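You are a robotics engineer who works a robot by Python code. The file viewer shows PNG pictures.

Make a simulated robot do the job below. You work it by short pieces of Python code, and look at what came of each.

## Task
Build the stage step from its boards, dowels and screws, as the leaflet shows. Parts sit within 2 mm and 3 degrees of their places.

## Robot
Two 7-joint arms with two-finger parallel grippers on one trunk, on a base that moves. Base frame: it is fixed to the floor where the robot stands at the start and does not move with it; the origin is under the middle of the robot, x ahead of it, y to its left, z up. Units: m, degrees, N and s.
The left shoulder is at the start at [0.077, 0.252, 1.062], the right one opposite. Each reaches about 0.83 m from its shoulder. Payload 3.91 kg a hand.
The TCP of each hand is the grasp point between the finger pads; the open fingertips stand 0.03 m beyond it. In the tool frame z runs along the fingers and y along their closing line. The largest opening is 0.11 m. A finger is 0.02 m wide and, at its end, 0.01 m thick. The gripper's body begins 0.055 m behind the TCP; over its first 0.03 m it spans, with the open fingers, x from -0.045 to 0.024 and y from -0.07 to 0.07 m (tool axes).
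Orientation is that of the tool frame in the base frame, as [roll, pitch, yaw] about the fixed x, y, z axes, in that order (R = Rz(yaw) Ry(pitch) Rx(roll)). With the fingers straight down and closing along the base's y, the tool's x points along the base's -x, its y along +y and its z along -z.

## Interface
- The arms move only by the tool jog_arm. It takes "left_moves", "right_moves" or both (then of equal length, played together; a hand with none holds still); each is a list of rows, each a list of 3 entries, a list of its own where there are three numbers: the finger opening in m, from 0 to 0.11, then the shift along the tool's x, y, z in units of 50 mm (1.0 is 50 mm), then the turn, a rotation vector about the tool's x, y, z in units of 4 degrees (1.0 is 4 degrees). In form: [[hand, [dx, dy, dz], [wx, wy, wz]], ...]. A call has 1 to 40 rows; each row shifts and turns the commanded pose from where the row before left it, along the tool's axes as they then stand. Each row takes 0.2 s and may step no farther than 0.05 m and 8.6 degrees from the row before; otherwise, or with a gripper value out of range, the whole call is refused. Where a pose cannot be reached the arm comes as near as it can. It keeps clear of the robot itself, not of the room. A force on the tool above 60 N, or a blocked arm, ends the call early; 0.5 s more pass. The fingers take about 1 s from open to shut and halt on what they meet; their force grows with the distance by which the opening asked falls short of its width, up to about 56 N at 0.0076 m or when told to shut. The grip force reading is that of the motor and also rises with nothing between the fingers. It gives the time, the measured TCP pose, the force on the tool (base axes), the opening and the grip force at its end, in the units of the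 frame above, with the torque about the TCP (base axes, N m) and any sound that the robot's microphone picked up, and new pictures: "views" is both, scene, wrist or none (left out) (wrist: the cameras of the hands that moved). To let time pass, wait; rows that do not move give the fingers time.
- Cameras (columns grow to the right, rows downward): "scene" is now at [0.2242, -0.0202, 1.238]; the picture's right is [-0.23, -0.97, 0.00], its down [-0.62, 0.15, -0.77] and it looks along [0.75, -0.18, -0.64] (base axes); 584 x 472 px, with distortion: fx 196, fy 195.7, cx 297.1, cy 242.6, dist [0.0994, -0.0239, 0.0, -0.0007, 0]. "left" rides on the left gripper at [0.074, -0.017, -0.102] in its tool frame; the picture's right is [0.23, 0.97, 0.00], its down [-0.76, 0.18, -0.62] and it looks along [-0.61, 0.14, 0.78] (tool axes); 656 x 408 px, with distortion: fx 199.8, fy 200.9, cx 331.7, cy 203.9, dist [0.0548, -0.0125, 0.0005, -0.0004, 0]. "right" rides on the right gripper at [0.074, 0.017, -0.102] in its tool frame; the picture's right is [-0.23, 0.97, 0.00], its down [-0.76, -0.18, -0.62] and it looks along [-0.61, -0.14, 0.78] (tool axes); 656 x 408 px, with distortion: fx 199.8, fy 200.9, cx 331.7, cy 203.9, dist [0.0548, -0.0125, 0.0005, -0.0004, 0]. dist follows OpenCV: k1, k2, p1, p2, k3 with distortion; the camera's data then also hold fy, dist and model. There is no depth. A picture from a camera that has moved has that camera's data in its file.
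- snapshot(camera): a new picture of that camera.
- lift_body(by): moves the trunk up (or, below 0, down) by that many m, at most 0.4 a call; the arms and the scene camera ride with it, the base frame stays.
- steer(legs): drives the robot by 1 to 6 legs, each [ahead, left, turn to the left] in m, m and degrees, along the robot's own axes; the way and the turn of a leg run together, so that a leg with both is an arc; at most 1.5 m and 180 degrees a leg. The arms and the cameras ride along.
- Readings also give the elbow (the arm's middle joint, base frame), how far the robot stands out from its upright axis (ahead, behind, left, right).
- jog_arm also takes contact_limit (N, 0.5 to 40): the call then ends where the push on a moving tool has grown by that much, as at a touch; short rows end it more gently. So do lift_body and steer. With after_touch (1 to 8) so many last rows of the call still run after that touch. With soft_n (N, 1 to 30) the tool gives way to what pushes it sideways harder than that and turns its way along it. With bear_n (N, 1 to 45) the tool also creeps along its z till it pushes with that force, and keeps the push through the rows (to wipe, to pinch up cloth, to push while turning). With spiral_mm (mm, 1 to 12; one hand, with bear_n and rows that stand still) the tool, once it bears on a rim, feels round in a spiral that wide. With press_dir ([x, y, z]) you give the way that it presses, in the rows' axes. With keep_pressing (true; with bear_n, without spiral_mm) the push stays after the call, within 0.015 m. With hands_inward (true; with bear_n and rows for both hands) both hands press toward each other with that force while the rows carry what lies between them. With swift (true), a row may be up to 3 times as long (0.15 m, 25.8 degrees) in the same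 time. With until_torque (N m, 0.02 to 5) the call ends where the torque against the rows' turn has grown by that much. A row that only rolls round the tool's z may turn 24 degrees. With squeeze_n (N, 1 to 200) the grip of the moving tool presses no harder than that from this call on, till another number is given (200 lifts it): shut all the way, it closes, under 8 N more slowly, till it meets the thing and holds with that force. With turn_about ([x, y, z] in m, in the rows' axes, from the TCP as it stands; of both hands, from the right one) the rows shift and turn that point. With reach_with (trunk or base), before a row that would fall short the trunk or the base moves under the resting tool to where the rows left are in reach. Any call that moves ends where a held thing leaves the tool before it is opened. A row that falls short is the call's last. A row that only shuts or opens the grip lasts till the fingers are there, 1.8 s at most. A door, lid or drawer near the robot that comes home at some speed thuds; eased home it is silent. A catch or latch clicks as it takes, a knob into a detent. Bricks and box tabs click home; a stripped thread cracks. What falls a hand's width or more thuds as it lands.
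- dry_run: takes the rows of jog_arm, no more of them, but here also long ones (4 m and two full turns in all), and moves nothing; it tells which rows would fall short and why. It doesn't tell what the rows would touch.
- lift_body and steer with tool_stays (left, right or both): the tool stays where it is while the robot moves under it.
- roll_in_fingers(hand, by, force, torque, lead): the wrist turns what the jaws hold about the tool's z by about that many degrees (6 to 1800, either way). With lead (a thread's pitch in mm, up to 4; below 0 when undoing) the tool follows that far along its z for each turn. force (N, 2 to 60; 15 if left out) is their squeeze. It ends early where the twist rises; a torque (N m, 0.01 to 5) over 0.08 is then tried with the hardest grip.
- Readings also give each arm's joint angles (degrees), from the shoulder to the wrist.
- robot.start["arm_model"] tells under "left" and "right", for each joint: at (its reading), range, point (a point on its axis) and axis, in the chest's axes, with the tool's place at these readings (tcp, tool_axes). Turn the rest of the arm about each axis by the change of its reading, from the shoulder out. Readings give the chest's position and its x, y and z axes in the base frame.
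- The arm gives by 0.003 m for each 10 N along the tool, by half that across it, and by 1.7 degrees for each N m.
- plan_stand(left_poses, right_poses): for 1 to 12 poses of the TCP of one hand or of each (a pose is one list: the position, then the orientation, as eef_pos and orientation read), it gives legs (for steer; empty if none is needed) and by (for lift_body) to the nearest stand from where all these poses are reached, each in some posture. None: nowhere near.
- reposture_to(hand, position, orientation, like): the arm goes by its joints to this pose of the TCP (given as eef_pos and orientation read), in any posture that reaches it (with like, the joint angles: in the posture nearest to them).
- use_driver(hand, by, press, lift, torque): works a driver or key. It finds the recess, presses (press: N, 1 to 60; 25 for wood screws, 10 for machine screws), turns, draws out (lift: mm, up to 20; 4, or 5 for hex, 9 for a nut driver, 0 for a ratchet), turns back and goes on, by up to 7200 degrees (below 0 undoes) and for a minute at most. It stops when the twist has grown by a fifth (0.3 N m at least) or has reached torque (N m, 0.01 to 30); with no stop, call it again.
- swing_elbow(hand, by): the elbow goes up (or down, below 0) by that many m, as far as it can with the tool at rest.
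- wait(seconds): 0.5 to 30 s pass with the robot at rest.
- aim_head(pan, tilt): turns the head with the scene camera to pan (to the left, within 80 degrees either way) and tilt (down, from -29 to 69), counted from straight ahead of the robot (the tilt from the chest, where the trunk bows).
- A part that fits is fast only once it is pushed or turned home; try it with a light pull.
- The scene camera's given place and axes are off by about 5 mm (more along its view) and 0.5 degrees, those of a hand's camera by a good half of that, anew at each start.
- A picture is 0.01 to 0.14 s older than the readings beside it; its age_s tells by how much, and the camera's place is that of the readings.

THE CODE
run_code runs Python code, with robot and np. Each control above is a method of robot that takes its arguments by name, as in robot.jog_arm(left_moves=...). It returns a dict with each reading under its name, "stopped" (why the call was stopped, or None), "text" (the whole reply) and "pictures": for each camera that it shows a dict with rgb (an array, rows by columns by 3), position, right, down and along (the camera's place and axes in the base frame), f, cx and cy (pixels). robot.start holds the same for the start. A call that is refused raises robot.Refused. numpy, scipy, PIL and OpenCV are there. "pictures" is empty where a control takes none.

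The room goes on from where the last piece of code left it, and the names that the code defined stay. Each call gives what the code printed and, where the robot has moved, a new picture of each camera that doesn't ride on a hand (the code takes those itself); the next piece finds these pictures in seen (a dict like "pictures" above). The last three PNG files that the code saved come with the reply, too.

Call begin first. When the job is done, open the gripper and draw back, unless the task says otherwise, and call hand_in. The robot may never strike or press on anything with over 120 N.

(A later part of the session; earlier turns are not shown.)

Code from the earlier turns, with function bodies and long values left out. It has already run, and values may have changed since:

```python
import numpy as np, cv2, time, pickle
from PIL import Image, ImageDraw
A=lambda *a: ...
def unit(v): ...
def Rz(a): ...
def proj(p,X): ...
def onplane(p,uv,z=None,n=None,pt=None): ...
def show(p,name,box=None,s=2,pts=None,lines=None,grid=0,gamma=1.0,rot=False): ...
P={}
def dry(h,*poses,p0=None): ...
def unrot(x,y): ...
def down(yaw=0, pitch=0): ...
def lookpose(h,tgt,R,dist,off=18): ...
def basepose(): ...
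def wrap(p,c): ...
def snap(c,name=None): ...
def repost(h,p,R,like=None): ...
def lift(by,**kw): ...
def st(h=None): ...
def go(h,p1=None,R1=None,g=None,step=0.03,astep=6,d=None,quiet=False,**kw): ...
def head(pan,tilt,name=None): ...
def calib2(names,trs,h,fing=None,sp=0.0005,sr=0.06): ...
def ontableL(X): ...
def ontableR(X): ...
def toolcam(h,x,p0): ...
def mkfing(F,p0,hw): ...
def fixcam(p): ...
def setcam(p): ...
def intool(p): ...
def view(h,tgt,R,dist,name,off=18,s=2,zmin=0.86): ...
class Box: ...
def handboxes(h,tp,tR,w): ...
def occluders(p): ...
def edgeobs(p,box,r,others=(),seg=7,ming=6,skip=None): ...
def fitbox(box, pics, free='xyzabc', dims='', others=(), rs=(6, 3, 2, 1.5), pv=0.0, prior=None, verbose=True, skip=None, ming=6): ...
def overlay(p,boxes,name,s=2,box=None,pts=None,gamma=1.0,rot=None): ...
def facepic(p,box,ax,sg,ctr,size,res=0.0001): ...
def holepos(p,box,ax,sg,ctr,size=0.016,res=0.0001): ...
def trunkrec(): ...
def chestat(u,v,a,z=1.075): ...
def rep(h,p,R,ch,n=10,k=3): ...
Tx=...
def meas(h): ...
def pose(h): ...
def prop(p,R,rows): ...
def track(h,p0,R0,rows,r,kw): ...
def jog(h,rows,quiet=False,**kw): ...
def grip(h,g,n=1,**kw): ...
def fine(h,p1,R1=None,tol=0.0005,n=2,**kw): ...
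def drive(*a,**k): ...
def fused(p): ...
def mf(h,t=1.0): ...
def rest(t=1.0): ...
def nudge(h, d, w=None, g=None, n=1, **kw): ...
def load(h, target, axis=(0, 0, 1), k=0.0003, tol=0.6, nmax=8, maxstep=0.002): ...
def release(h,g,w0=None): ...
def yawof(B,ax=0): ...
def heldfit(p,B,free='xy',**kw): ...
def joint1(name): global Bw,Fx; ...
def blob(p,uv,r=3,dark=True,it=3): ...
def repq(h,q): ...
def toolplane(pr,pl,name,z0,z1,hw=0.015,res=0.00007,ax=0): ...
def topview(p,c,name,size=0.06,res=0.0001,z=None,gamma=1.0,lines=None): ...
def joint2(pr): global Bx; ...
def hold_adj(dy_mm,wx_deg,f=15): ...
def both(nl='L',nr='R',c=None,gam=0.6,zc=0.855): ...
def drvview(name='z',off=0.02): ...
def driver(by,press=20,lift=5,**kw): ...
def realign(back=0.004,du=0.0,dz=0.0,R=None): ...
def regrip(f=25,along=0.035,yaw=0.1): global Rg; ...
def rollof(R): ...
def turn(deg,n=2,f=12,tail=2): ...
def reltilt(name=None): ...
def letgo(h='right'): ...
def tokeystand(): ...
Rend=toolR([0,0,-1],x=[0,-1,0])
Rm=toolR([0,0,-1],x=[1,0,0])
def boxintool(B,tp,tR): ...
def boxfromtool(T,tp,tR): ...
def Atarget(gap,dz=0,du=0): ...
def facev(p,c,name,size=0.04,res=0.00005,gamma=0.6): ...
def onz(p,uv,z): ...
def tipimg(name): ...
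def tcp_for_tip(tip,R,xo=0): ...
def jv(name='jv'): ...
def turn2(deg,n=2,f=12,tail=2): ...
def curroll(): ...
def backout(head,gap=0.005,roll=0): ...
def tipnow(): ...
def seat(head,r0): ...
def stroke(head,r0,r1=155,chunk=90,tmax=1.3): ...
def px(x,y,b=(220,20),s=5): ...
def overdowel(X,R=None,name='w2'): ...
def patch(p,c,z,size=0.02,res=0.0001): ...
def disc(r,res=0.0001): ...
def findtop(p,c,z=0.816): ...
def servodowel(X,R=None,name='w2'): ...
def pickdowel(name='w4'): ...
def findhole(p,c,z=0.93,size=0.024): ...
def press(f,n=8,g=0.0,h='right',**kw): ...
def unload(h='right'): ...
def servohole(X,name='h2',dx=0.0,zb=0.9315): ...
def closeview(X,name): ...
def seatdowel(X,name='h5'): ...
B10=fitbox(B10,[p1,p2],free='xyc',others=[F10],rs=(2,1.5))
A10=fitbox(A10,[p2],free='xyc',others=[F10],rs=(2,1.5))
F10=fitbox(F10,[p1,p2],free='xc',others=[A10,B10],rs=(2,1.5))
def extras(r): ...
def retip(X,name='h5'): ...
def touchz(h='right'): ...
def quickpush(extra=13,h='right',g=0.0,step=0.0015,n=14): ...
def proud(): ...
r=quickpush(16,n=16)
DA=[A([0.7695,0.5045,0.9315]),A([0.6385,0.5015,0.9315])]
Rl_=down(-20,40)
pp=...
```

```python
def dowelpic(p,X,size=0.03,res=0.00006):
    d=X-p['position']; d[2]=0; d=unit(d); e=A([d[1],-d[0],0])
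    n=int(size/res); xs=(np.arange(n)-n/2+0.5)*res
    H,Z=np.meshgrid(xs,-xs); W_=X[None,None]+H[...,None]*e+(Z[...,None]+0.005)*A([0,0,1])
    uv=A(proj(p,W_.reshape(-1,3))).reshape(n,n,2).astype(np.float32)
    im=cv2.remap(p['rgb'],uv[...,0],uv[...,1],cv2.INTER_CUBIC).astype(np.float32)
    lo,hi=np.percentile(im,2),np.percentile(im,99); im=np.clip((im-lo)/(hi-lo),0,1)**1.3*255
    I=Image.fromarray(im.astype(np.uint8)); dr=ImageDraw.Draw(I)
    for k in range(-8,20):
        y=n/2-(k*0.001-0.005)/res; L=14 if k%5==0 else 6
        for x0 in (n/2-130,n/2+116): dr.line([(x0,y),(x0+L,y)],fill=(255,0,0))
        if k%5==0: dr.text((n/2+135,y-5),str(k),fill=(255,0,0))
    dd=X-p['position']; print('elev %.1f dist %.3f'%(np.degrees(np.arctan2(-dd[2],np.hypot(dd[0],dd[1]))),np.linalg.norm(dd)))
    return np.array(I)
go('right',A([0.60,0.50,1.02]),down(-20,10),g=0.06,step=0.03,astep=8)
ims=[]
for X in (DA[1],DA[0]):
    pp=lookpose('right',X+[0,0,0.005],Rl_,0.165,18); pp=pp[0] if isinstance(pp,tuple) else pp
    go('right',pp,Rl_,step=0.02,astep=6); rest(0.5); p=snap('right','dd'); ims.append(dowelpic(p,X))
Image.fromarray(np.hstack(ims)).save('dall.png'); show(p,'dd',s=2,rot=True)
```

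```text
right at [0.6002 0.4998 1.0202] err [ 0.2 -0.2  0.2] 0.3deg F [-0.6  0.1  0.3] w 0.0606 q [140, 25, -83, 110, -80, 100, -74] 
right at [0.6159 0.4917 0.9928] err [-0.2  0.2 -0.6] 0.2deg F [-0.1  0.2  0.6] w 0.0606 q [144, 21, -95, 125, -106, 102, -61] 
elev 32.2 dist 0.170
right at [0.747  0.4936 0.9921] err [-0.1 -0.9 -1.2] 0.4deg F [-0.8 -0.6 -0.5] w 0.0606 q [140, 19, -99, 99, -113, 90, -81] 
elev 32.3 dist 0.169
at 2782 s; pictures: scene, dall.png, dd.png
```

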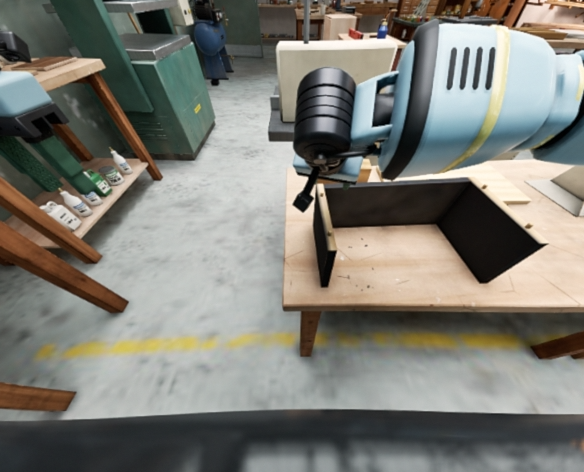

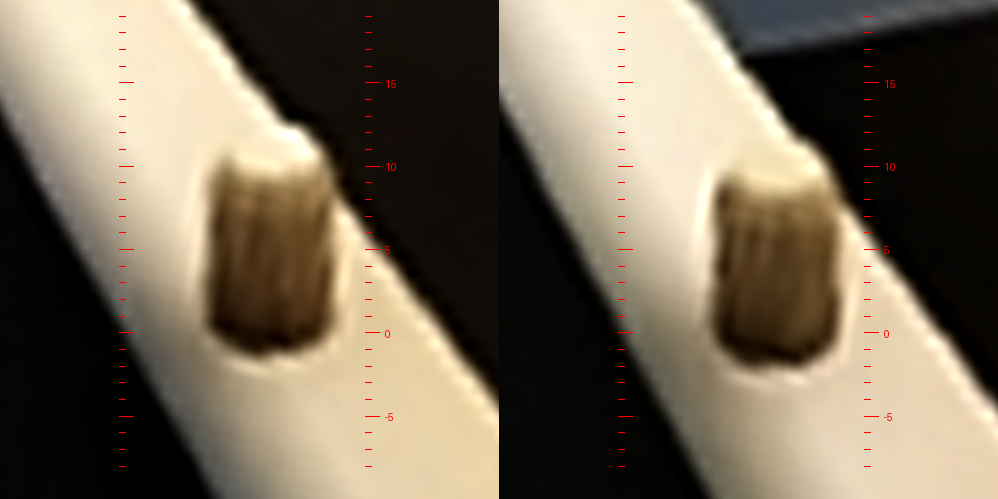

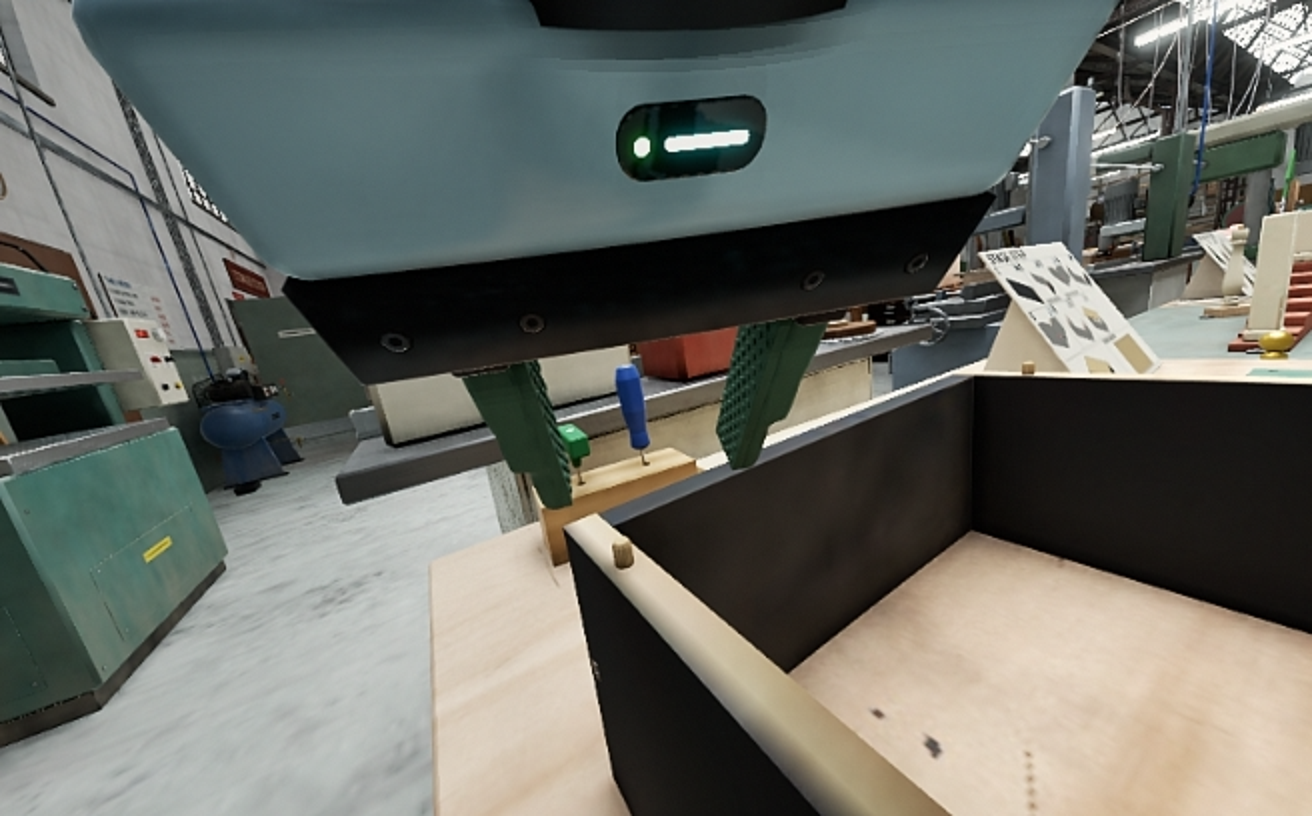

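```python
go('right',A([0.62,0.46,1.04]),down(-20,20),step=0.03)
drive(0.15,0.22,0); print(basepose())
DB=[B10.pt([-0.0765,0.0595,0])+[0.002,0.002,0],B10.pt([-0.0765,-0.0693,0])+[0.002,0.002,0]]
ims=[]
for X in (DB[1],DB[0]):
    pp=lookpose('right',X+[0,0,0.005],Rl_,0.165,18); pp=pp[0] if isinstance(pp,tuple) else pp
    go('right',pp,Rl_,step=0.02,astep=6); rest(0.5); p=snap('right','dd'); ims.append(dowelpic(p,X))
Image.fromarray(np.hstack(ims)).save('dall.png'); show(p,'dd',s=2,rot=True)
```

```text
right at [0.6206 0.4599 1.0416] err [ 0.6 -0.1  1.6] 0.5deg F [-0.4  0.8  0.7] w 0.0606 q [146, 30, -87, 114, -85, 100, -77] 
drive None [0.1561 0.2146 1.4   ] {'stops so far': '1, the hardest at 113 N'}
[0.1561 0.2146 1.4   ]
right at [0.6227 0.1137 0.9924] err [-0.5 -0.7 -1. ] 0.3deg F [0.1 0.3 0.4] w 0.0606 q [145, 26, -96, 127, -106, 101, -61] 
elev 32.3 dist 0.170
right at [0.7518 0.1169 0.9949] err [-0.2  0.4  1.5] 0.3deg F [0.4 0.2 0.5] w 0.0606 q [142, 23, -100, 102, -113, 91, -81] 
elev 32.9 dist 0.172
at 2792 s; pictures: scene, dall.png, dd.png
```

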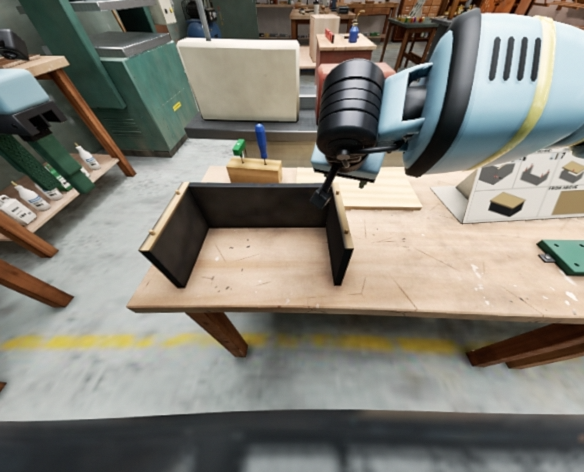

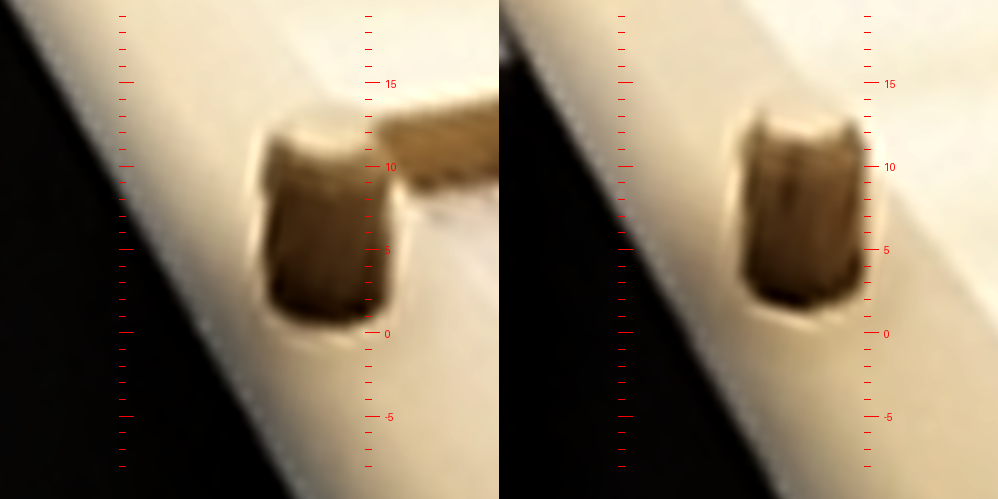

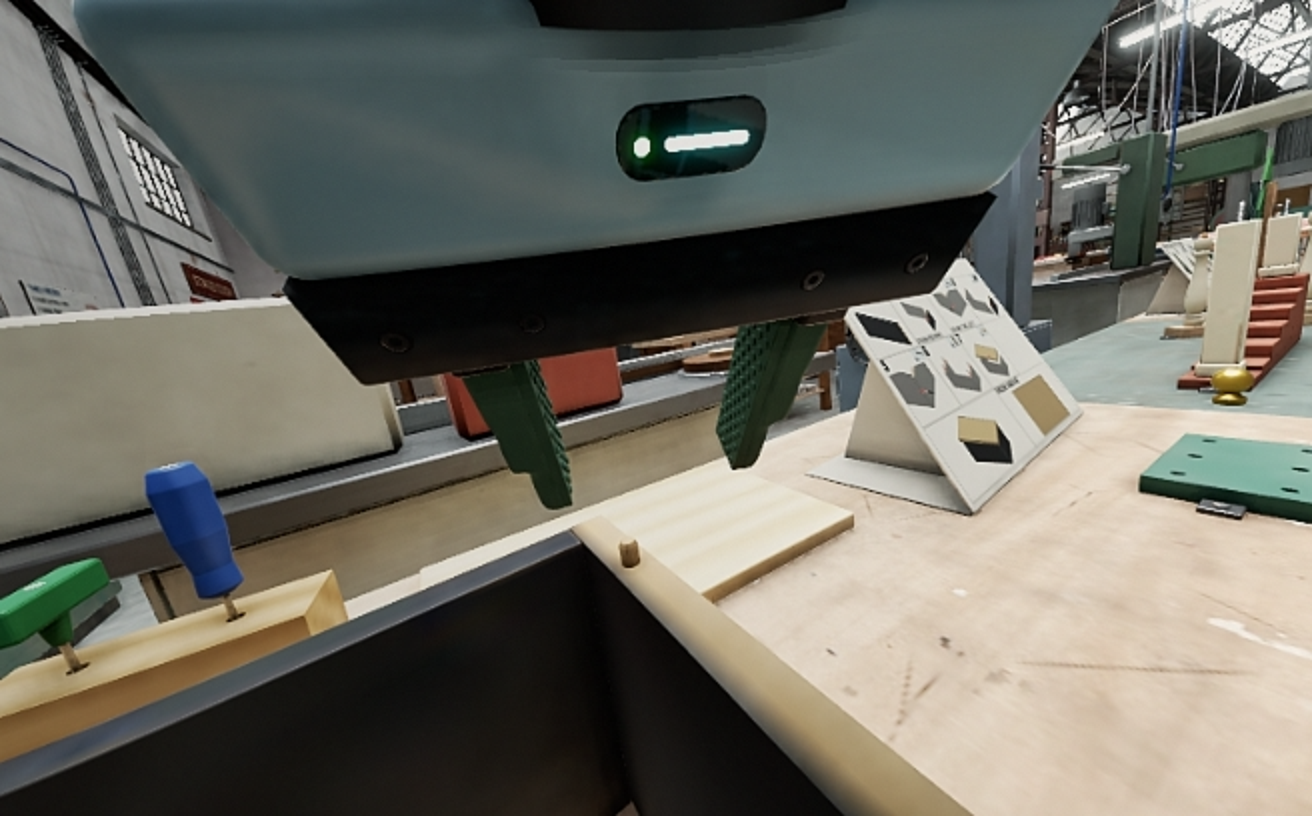

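```python
go('right',A([0.66,0.05,1.05]),down(-20,10),step=0.03)
drive(0.36,0.15,0); print(basepose())
go('right',A([0.93,0.0,1.0]),down(-10,0),g=0.11,step=0.03); rest(0.5); p1=snap('right','T0')
go('right',A([0.95,-0.08,1.0]),down(-90,0),step=0.03,astep=8); rest(0.5); p2=snap('right','T1')
go('right',A([0.95,0.03,1.0]),down(180,0),step=0.03,astep=8); rest(0.5); p3=snap('right','T2')
print(Tx)
for p,n in ((p1,'T0'),(p2,'T1'),(p3,'T2')): overlay(p,[Tx],n)
```

```text
right at [0.661  0.0508 1.0501] err [1.  0.8 0.1] 0.4deg F [-0.5 -0.9  0.1] w 0.0606 q [145, 37, -87, 104, -79, 101, -91] 
drive None [0.3619 0.1502 0.2   ] {'stops so far': '1, the hardest at 113 N'}
[0.3619 0.1502 0.2   ]
right at [ 0.9292 -0.0037  1.0015] err [-0.8 -3.7  1.5] 0.3deg F [ 0.5  0.  -0.2] w 0.1098 q [136, 29, -88, 84, -79, 100, -114] 
right at [ 0.9494 -0.0762  0.997 ] err [-0.6  3.8 -3. ] 0.4deg F [ 0.6  0.1 -0.1] w 0.1098 q [140, 36, -95, 81, -77, 97, -44] 
right at [0.9507 0.0292 0.9998] err [ 0.7 -0.8 -0.2] 0.2deg F [-0.1 -0.3 -0.1] w 0.1098 q [142, 22, -100, 75, -72, 93, 52] 
Box(c=[1016.9    3.6  785.1] x=[ 0.9996 -0.0295  0.    ] y=[0.0295 0.9996 0.    ] z=[0. 0. 1.] dim=[242.5 454.7  15.9])
at 2805 s; pictures: scene, T0.png, T1.png, T2.png
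```

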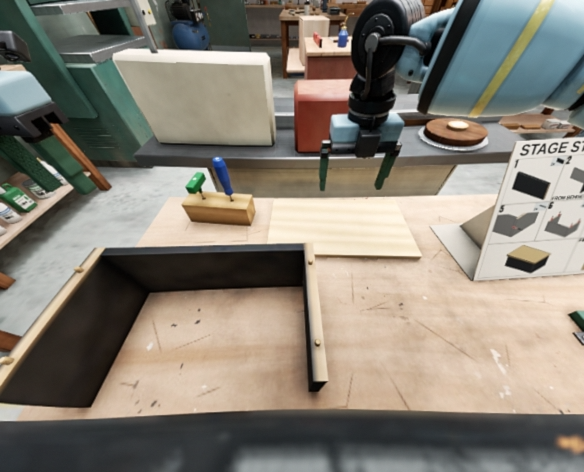

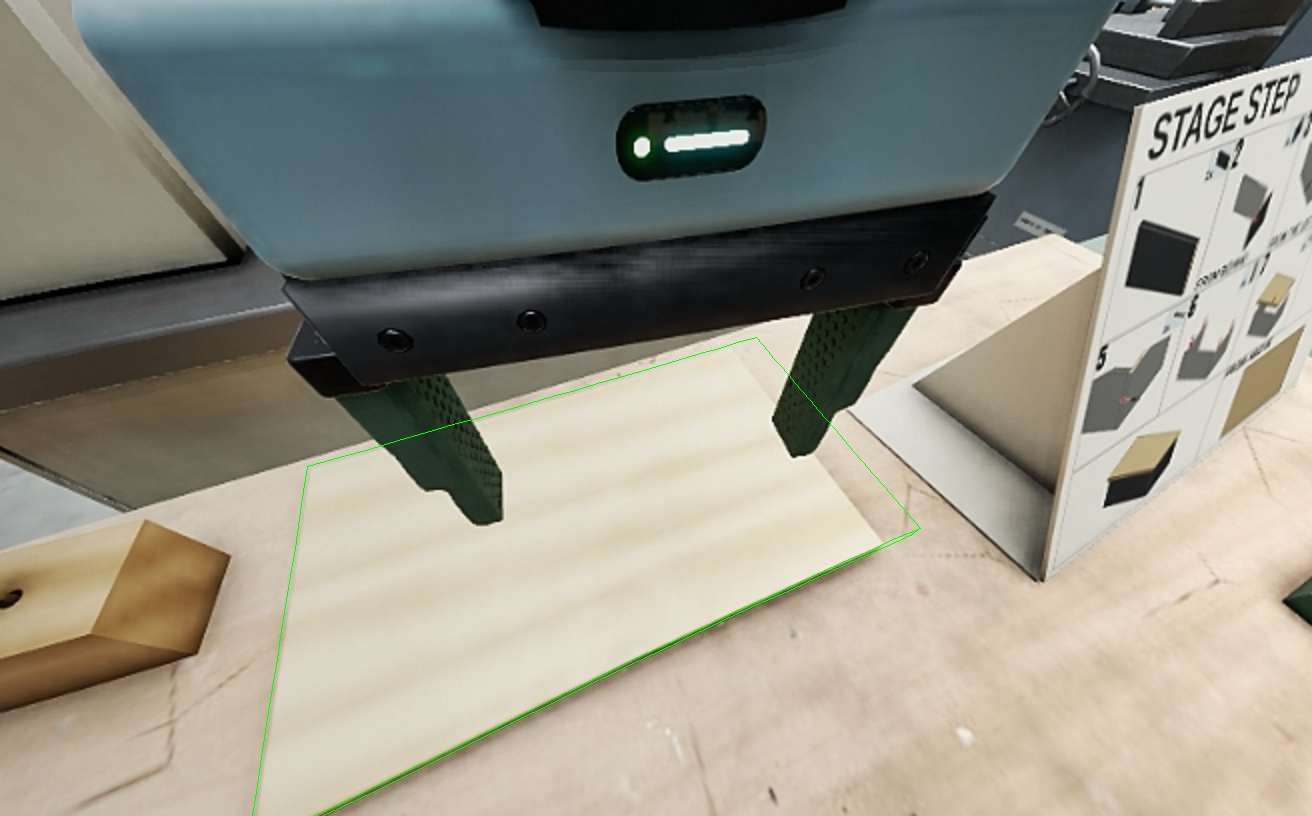

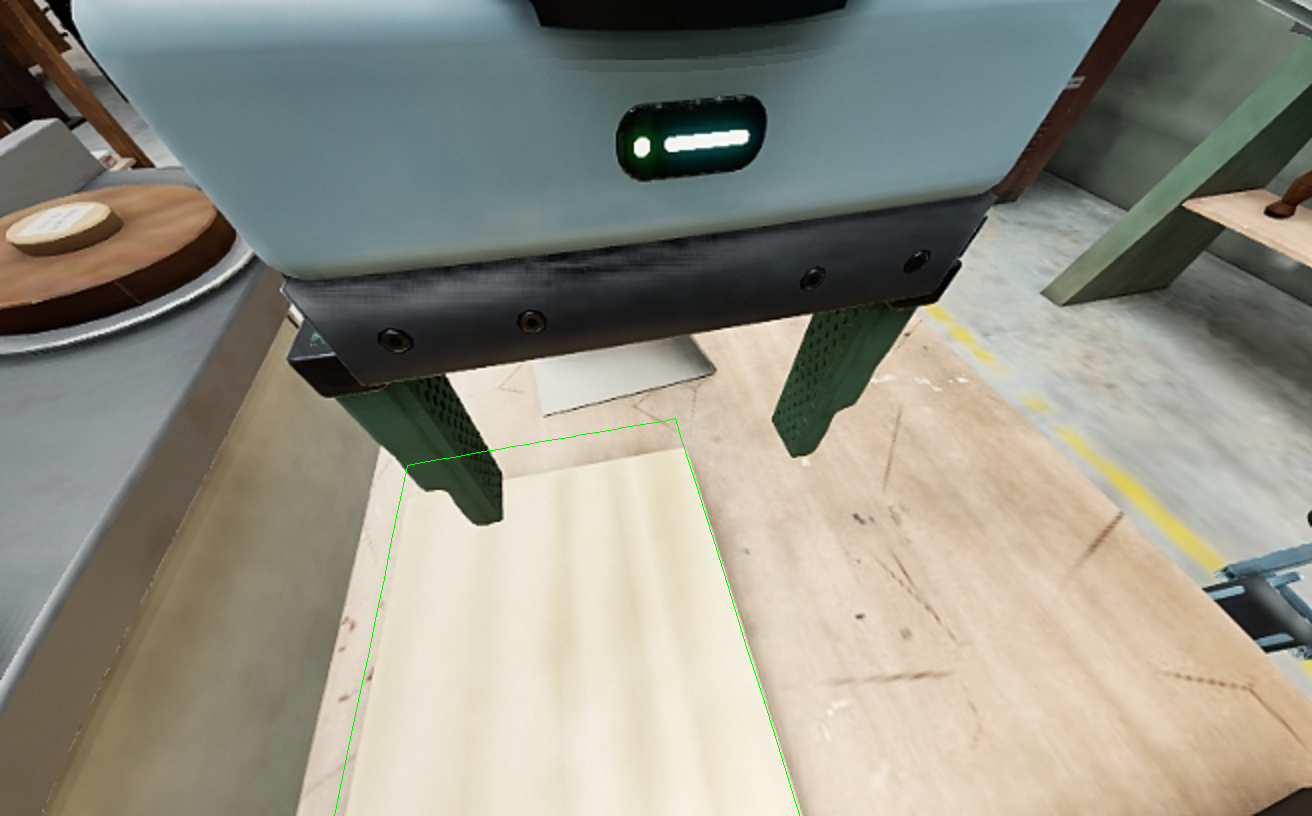

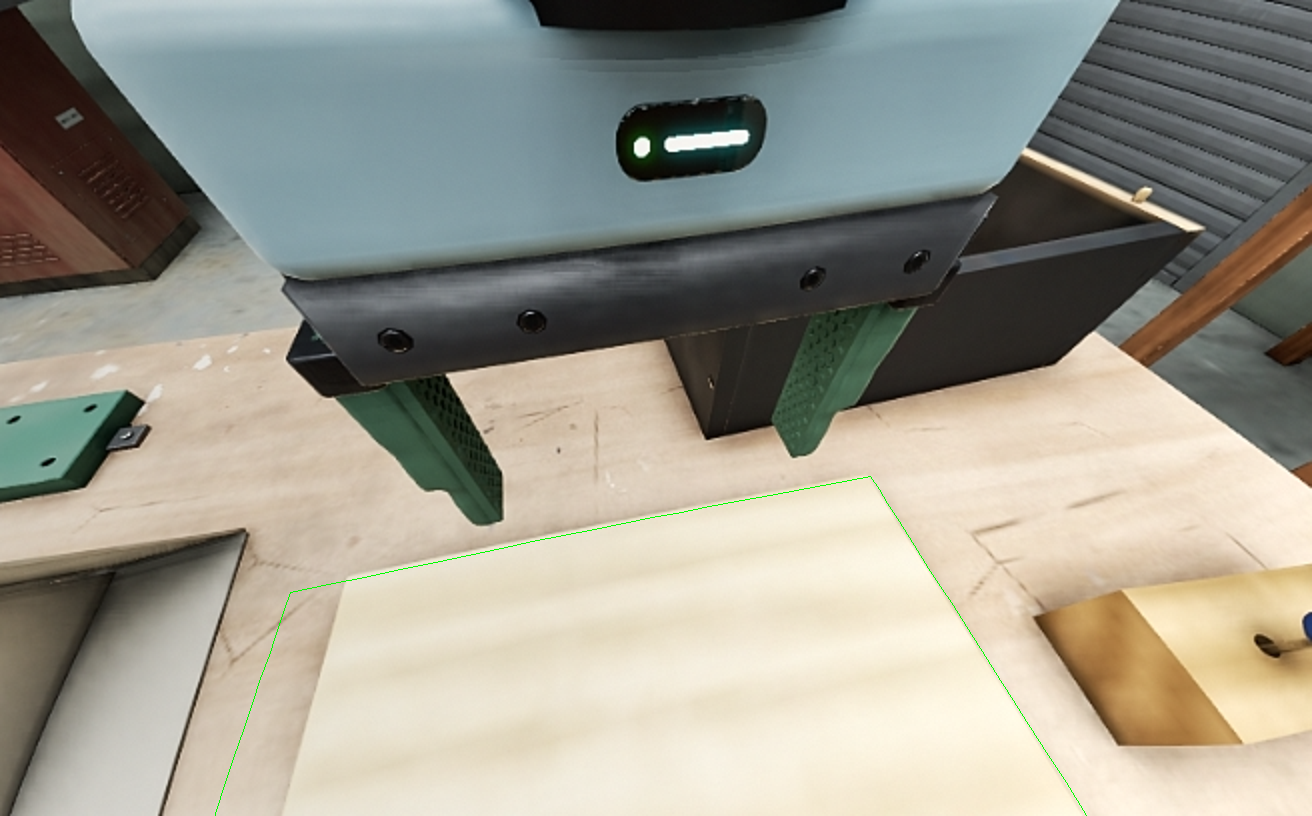

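```python
def hue(p):
    q=dict(p); f=p['rgb'].astype(np.float32); g=128+7*((f[...,1]-f[...,2])-1.5*(f[...,0]-f[...,1]))*0.7
    q['rgb']=np.repeat(np.clip(g,0,255)[...,None],3,2).astype(np.uint8); return q
for p,q in ((p1,(880,541)),(p2,(682,447)),(p3,(346,577)),(p3,(870,476)),(p1,(730,347)),(p1,(308,470))): print(onplane(p,unrot(*q),z=0.798))
print('leaflet',onplane(p1,unrot(1043,581),z=0.78),onplane(p1,unrot(848,411),z=0.781),onplane(p3,unrot(247,530),z=0.78),onplane(p2,unrot(545,416),z=0.781))
T1=Box(A([1.013,0.027,0.789]),Rz(-1.7),A([0.236,0.408,0.018]))
T1=fitbox(T1,[hue(p1),hue(p2),hue(p3)],free='xyc',dims='01',rs=(5,3,2,1.5),others=[A10,B10,F10])
overlay(hue(p1),[T1],'T0'); overlay(p3,[T1],'T2')
```

```text
[ 0.8917 -0.1805  0.798 ]
[ 0.8925 -0.1836  0.798 ]
[ 0.8902 -0.1813  0.798 ]
[0.9049 0.2309 0.798 ]
[ 1.1236 -0.1881  0.798 ]
[1.135  0.2227 0.798 ]
leaflet [ 0.8251 -0.2803  0.78  ] [ 1.0084 -0.2601  0.781 ] [ 0.8234 -0.277   0.78  ] [ 1.0119 -0.2616  0.781 ]
Box(c=[1012.8   20.3  789. ] x=[ 0.9995 -0.0305  0.    ] y=[0.0305 0.9995 0.    ] z=[0. 0. 1.] dim=[234.7 411.2  18. ]) n [49, 57, 80] med px 0.28 sd [0.12 0.12 1.03 0.22 0.22]
at 2805 s; pictures: T0.png, T2.png
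```

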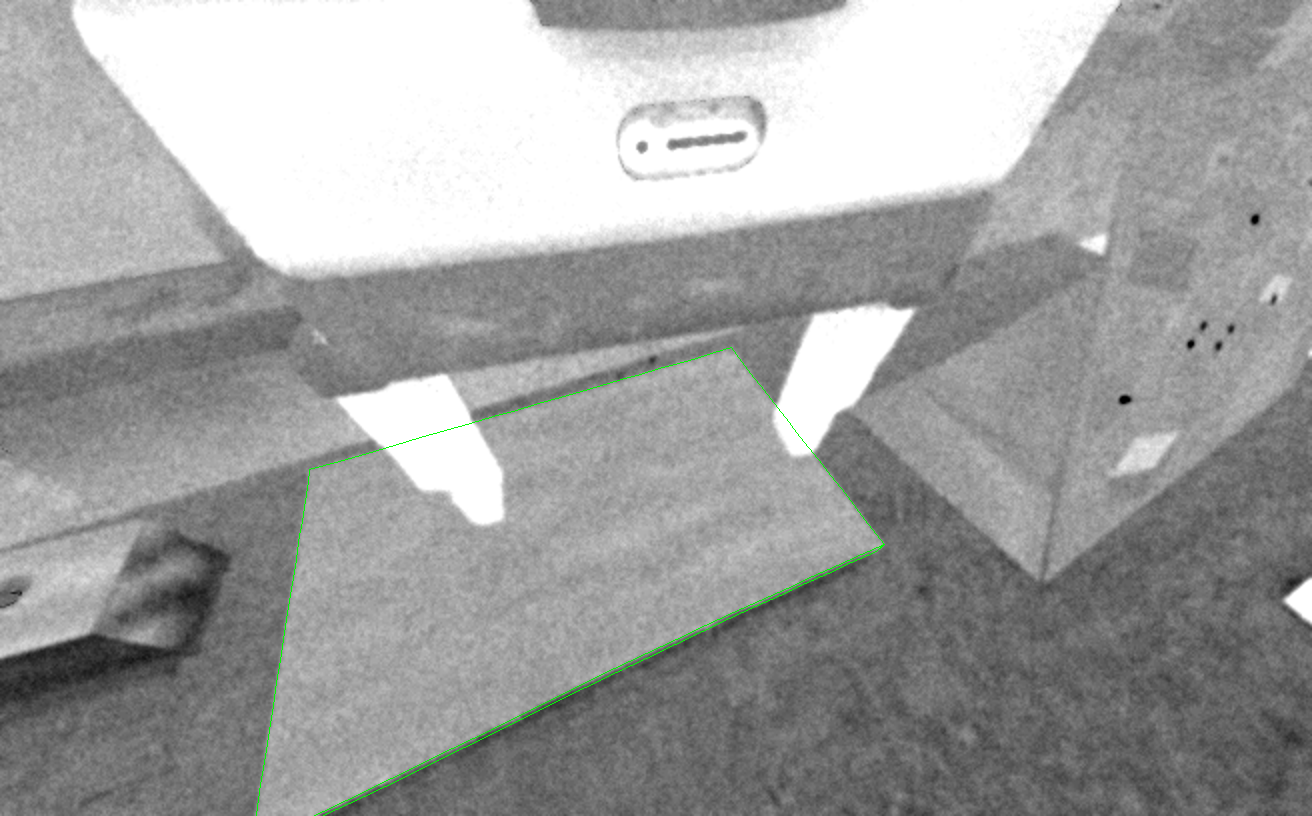

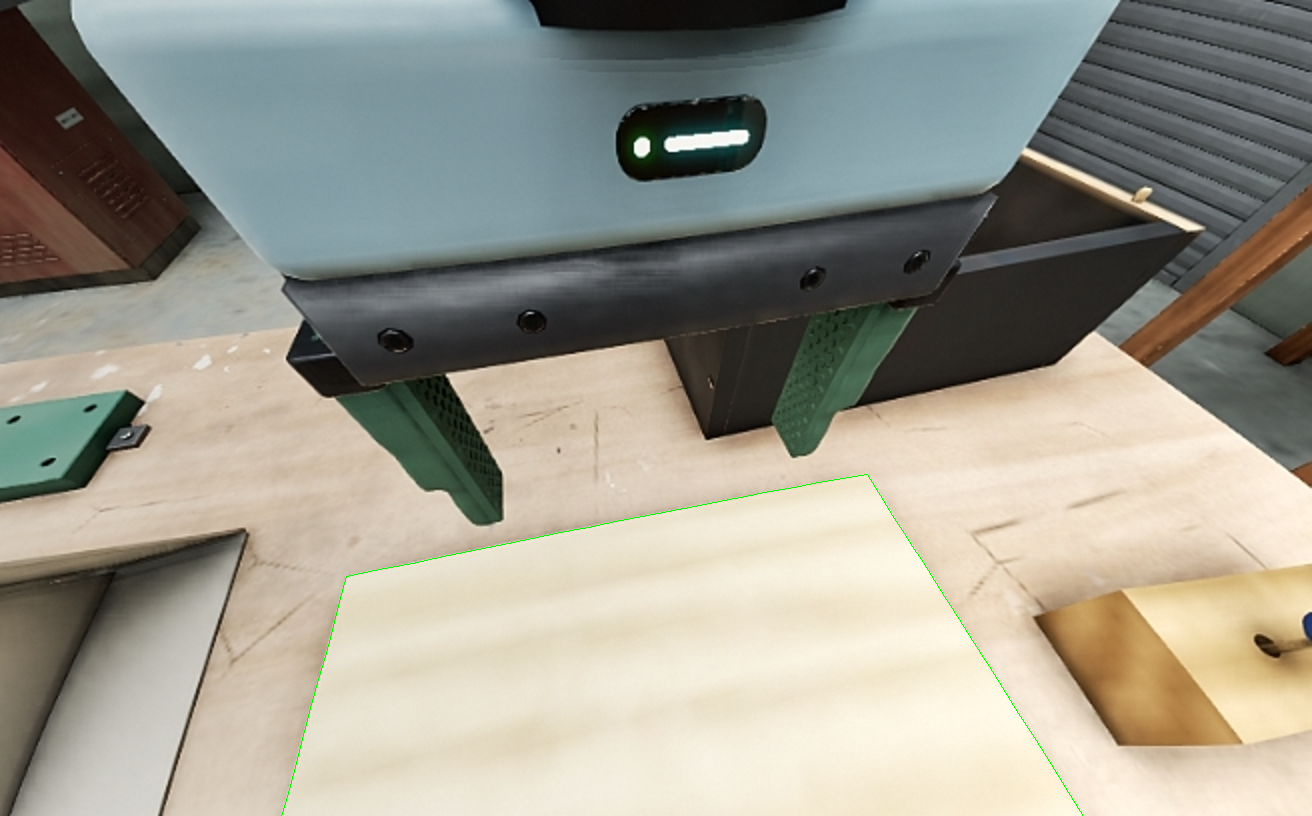

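```python
go('right',A([0.88,-0.02,1.02]),down(-90),step=0.03,astep=8)
go('right',A([0.85,-0.08,1.02]),down(0,10),step=0.03,astep=8)
go('left',A([0.78,0.42,1.05]),Rm,step=0.03); rest(0.5); p1=snap('left','m0')
go('left',A([0.80,0.33,1.01]),Rend,g=0.04,step=0.03,astep=8); rest(0.5); p2=snap('left','m1')
A11=fitbox(A10.copy(),[p1,p2],free='xyc',others=[F10],rs=(4,3,2,1.5))
F11=fitbox(F10.copy(),[p1,p2],free='xc',others=[A11,B10],rs=(4,3,2,1.5))
overlay(p1,[A11,F11,B10],'m0'); overlay(p2,[A11,F11,B10],'m1')
```

```text
right at [ 0.8798 -0.0197  1.02  ] err [-0.2  0.3 -0. ] 0.2deg F [ 0.4 -0.6  0.1] w 0.1098 q [140, 36, -90, 97, -74, 98, -28] 
right at [ 0.8496 -0.0814  1.0205] err [-0.4 -1.4  0.5] 0.1deg F [-1.1  0.8 -0.2] w 0.1098 q [138, 51, -84, 113, -83, 98, -117] 
left at [0.78   0.4195 1.0489] err [ 0.  -0.5 -1.1] 0.3deg F [-0.5 -0.  -0.8] w 0.0399 q [144, 58, -84, 118, -68, 106, 63] 
left at [0.8    0.3298 1.0111] err [ 0.  -0.2  1.1] 0.2deg F [-0.4  0.4 -0.2] w 0.0399 q [134, 43, -79, 115, -74, 104, -15] 
Box(c=[708.4 501.3 855. ] x=[ 0.  0. -1.] y=[0.9998 0.0194 0.    ] z=[ 0.0194 -0.9998  0.    ] dim=[150. 218.  18.]) n [47, 3] med px 0.08 sd [0.18 0.17 2.46] 
Box(c=[812.2 314.  855. ] x=[-0.9997 -0.0225  0.    ] y=[ 0.0225 -0.9997  0.    ] z=[0. 0. 1.] dim=[ 17.  360.  149.5]) n [123, 39] med px 0.26 sd [0.05 0.52]
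at 2815 s; pictures: scene, m0.png, m1.png
```

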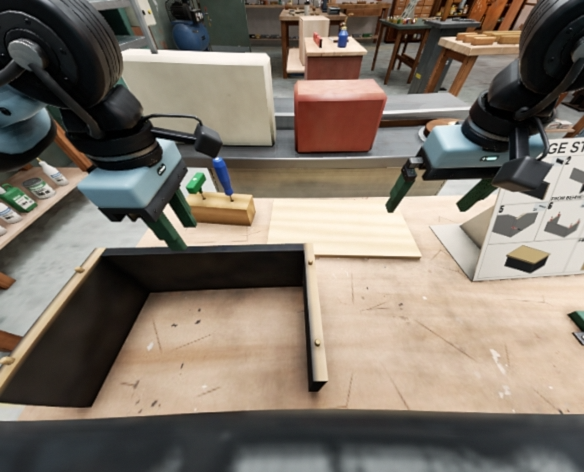

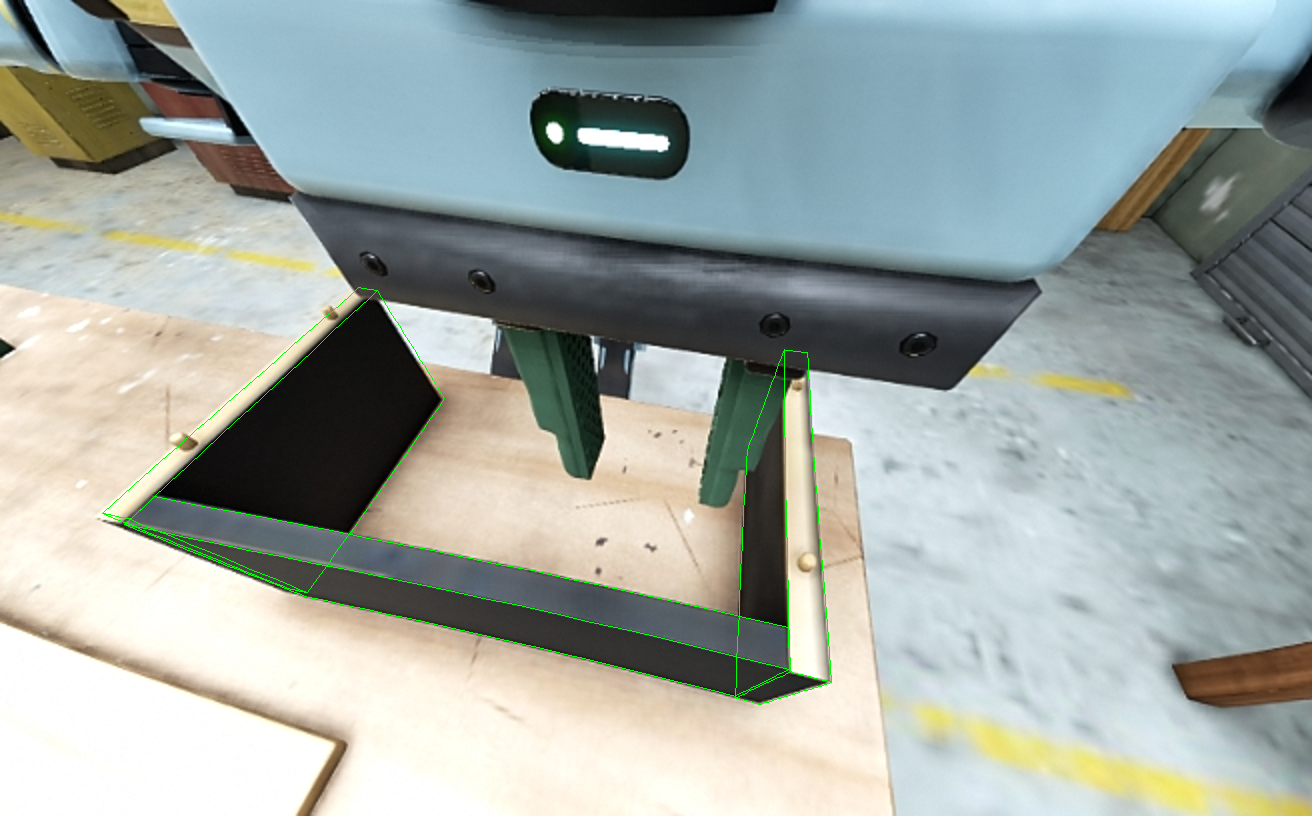

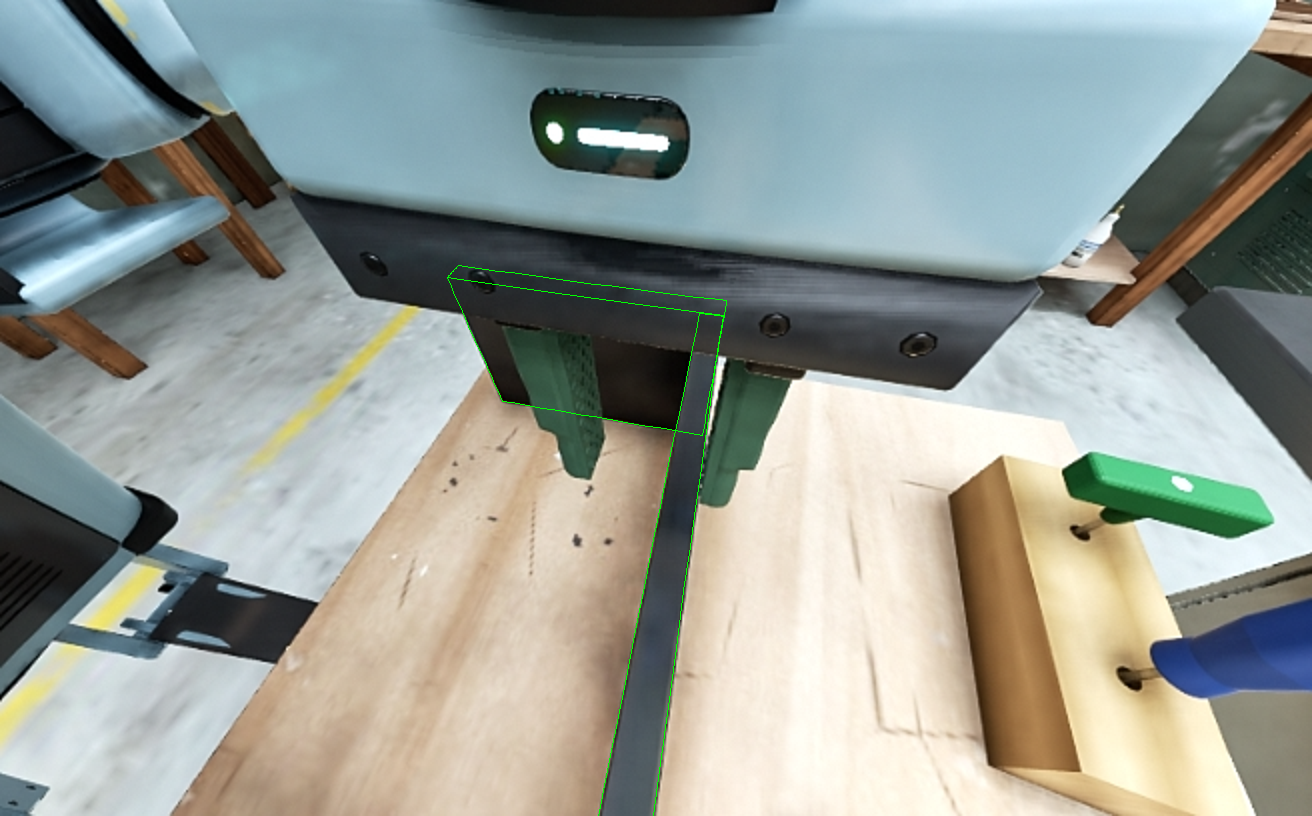

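```python
import inspect
st('left'); st('right'); print(basepose())
```

```text
left p [0.8    0.3298 1.0111] x [ 0.003 -1.    -0.003] z [-0.002  0.003 -1.   ] F [ 0.  -1.2  0.1] T [ 0.02 -0.03 -0.04] w 0.0399 gf 0.1 q [134, 43, -79, 115, -74, 104, -15] elb [0.7  0.61 1.12]
right p [ 0.8496 -0.0814  1.0205] x [-0.984  0.007 -0.175] z [ 0.175 -0.001 -0.985] F [ 0.6  0.7 -1. ] T [-0.02  0.03  0.  ] w 0.1098 gf 0.1 q [139, 50, -85, 113, -82, 98, -117] elb [ 0.66 -0.34  1.13]
[0.362  0.1502 0.1   ]
at 2815 s; pictures: none, as the robot has not moved
```

```python
p=snap('scene','sc'); show(p,'sc',s=2)
p=snap('left','lc'); overlay(p,[F11,A11,B10],'lc',rot=True)
import glob,os
print(os.getcwd(), [f for f in glob.glob('*.png') if 'leaf' in f.lower() or 'L' in f][:30])
```

```text
/workdir/runs/start0 ['leaf.png']
at 2815 s; pictures: sc.png, lc.png
```

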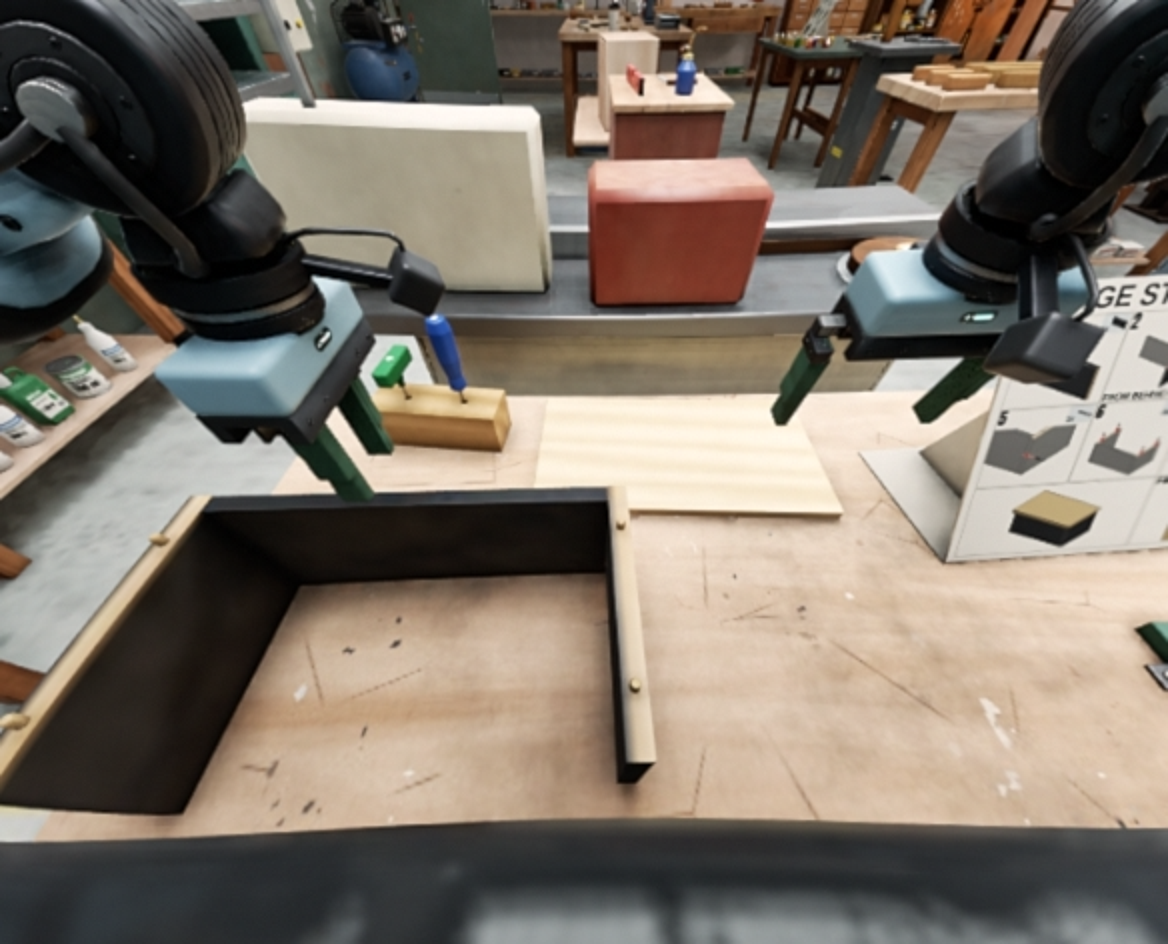

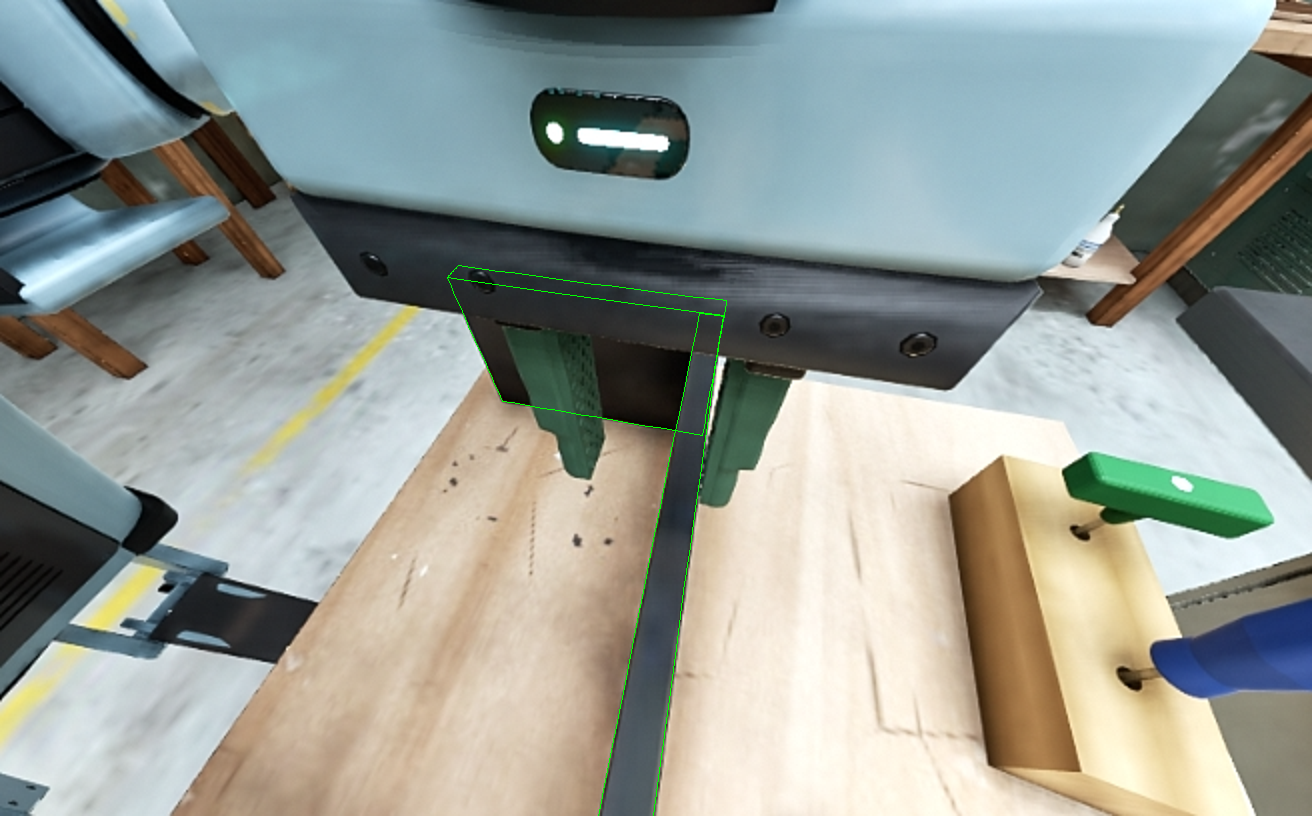

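View /workdir/runs/start0/leaf.png

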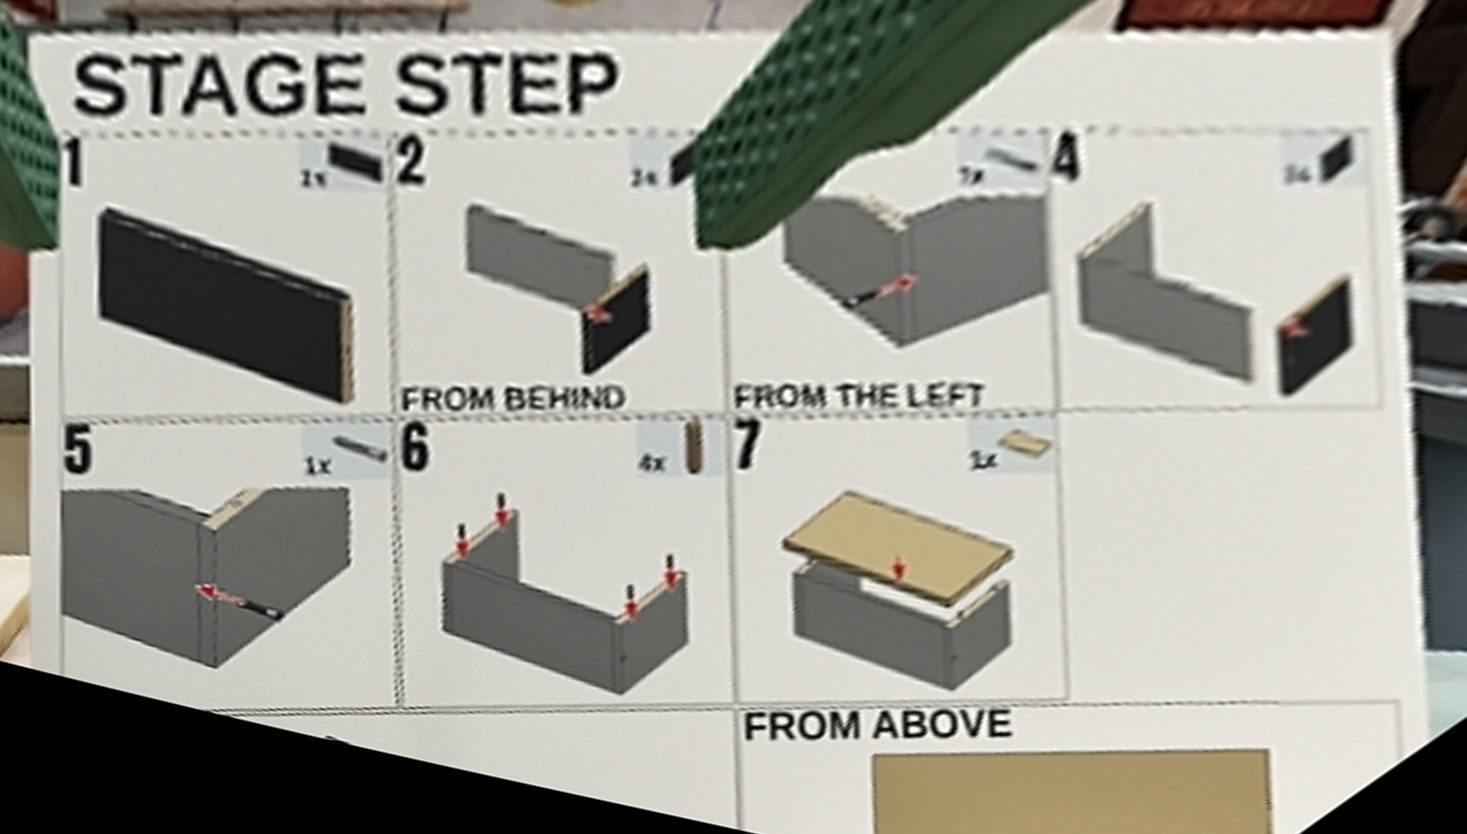

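```python
p=P['m0']
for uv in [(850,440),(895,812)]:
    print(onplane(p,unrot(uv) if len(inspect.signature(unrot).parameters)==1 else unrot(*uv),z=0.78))
show(p,'m0',rot=True,s=2)
p=P['lc']
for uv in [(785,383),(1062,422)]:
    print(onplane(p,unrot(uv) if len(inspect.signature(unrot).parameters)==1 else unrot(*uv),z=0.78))
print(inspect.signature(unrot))
```

```text
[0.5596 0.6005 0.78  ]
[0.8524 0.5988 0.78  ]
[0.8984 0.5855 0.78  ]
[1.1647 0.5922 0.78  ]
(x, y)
at 2815 s; pictures: m0.png
```

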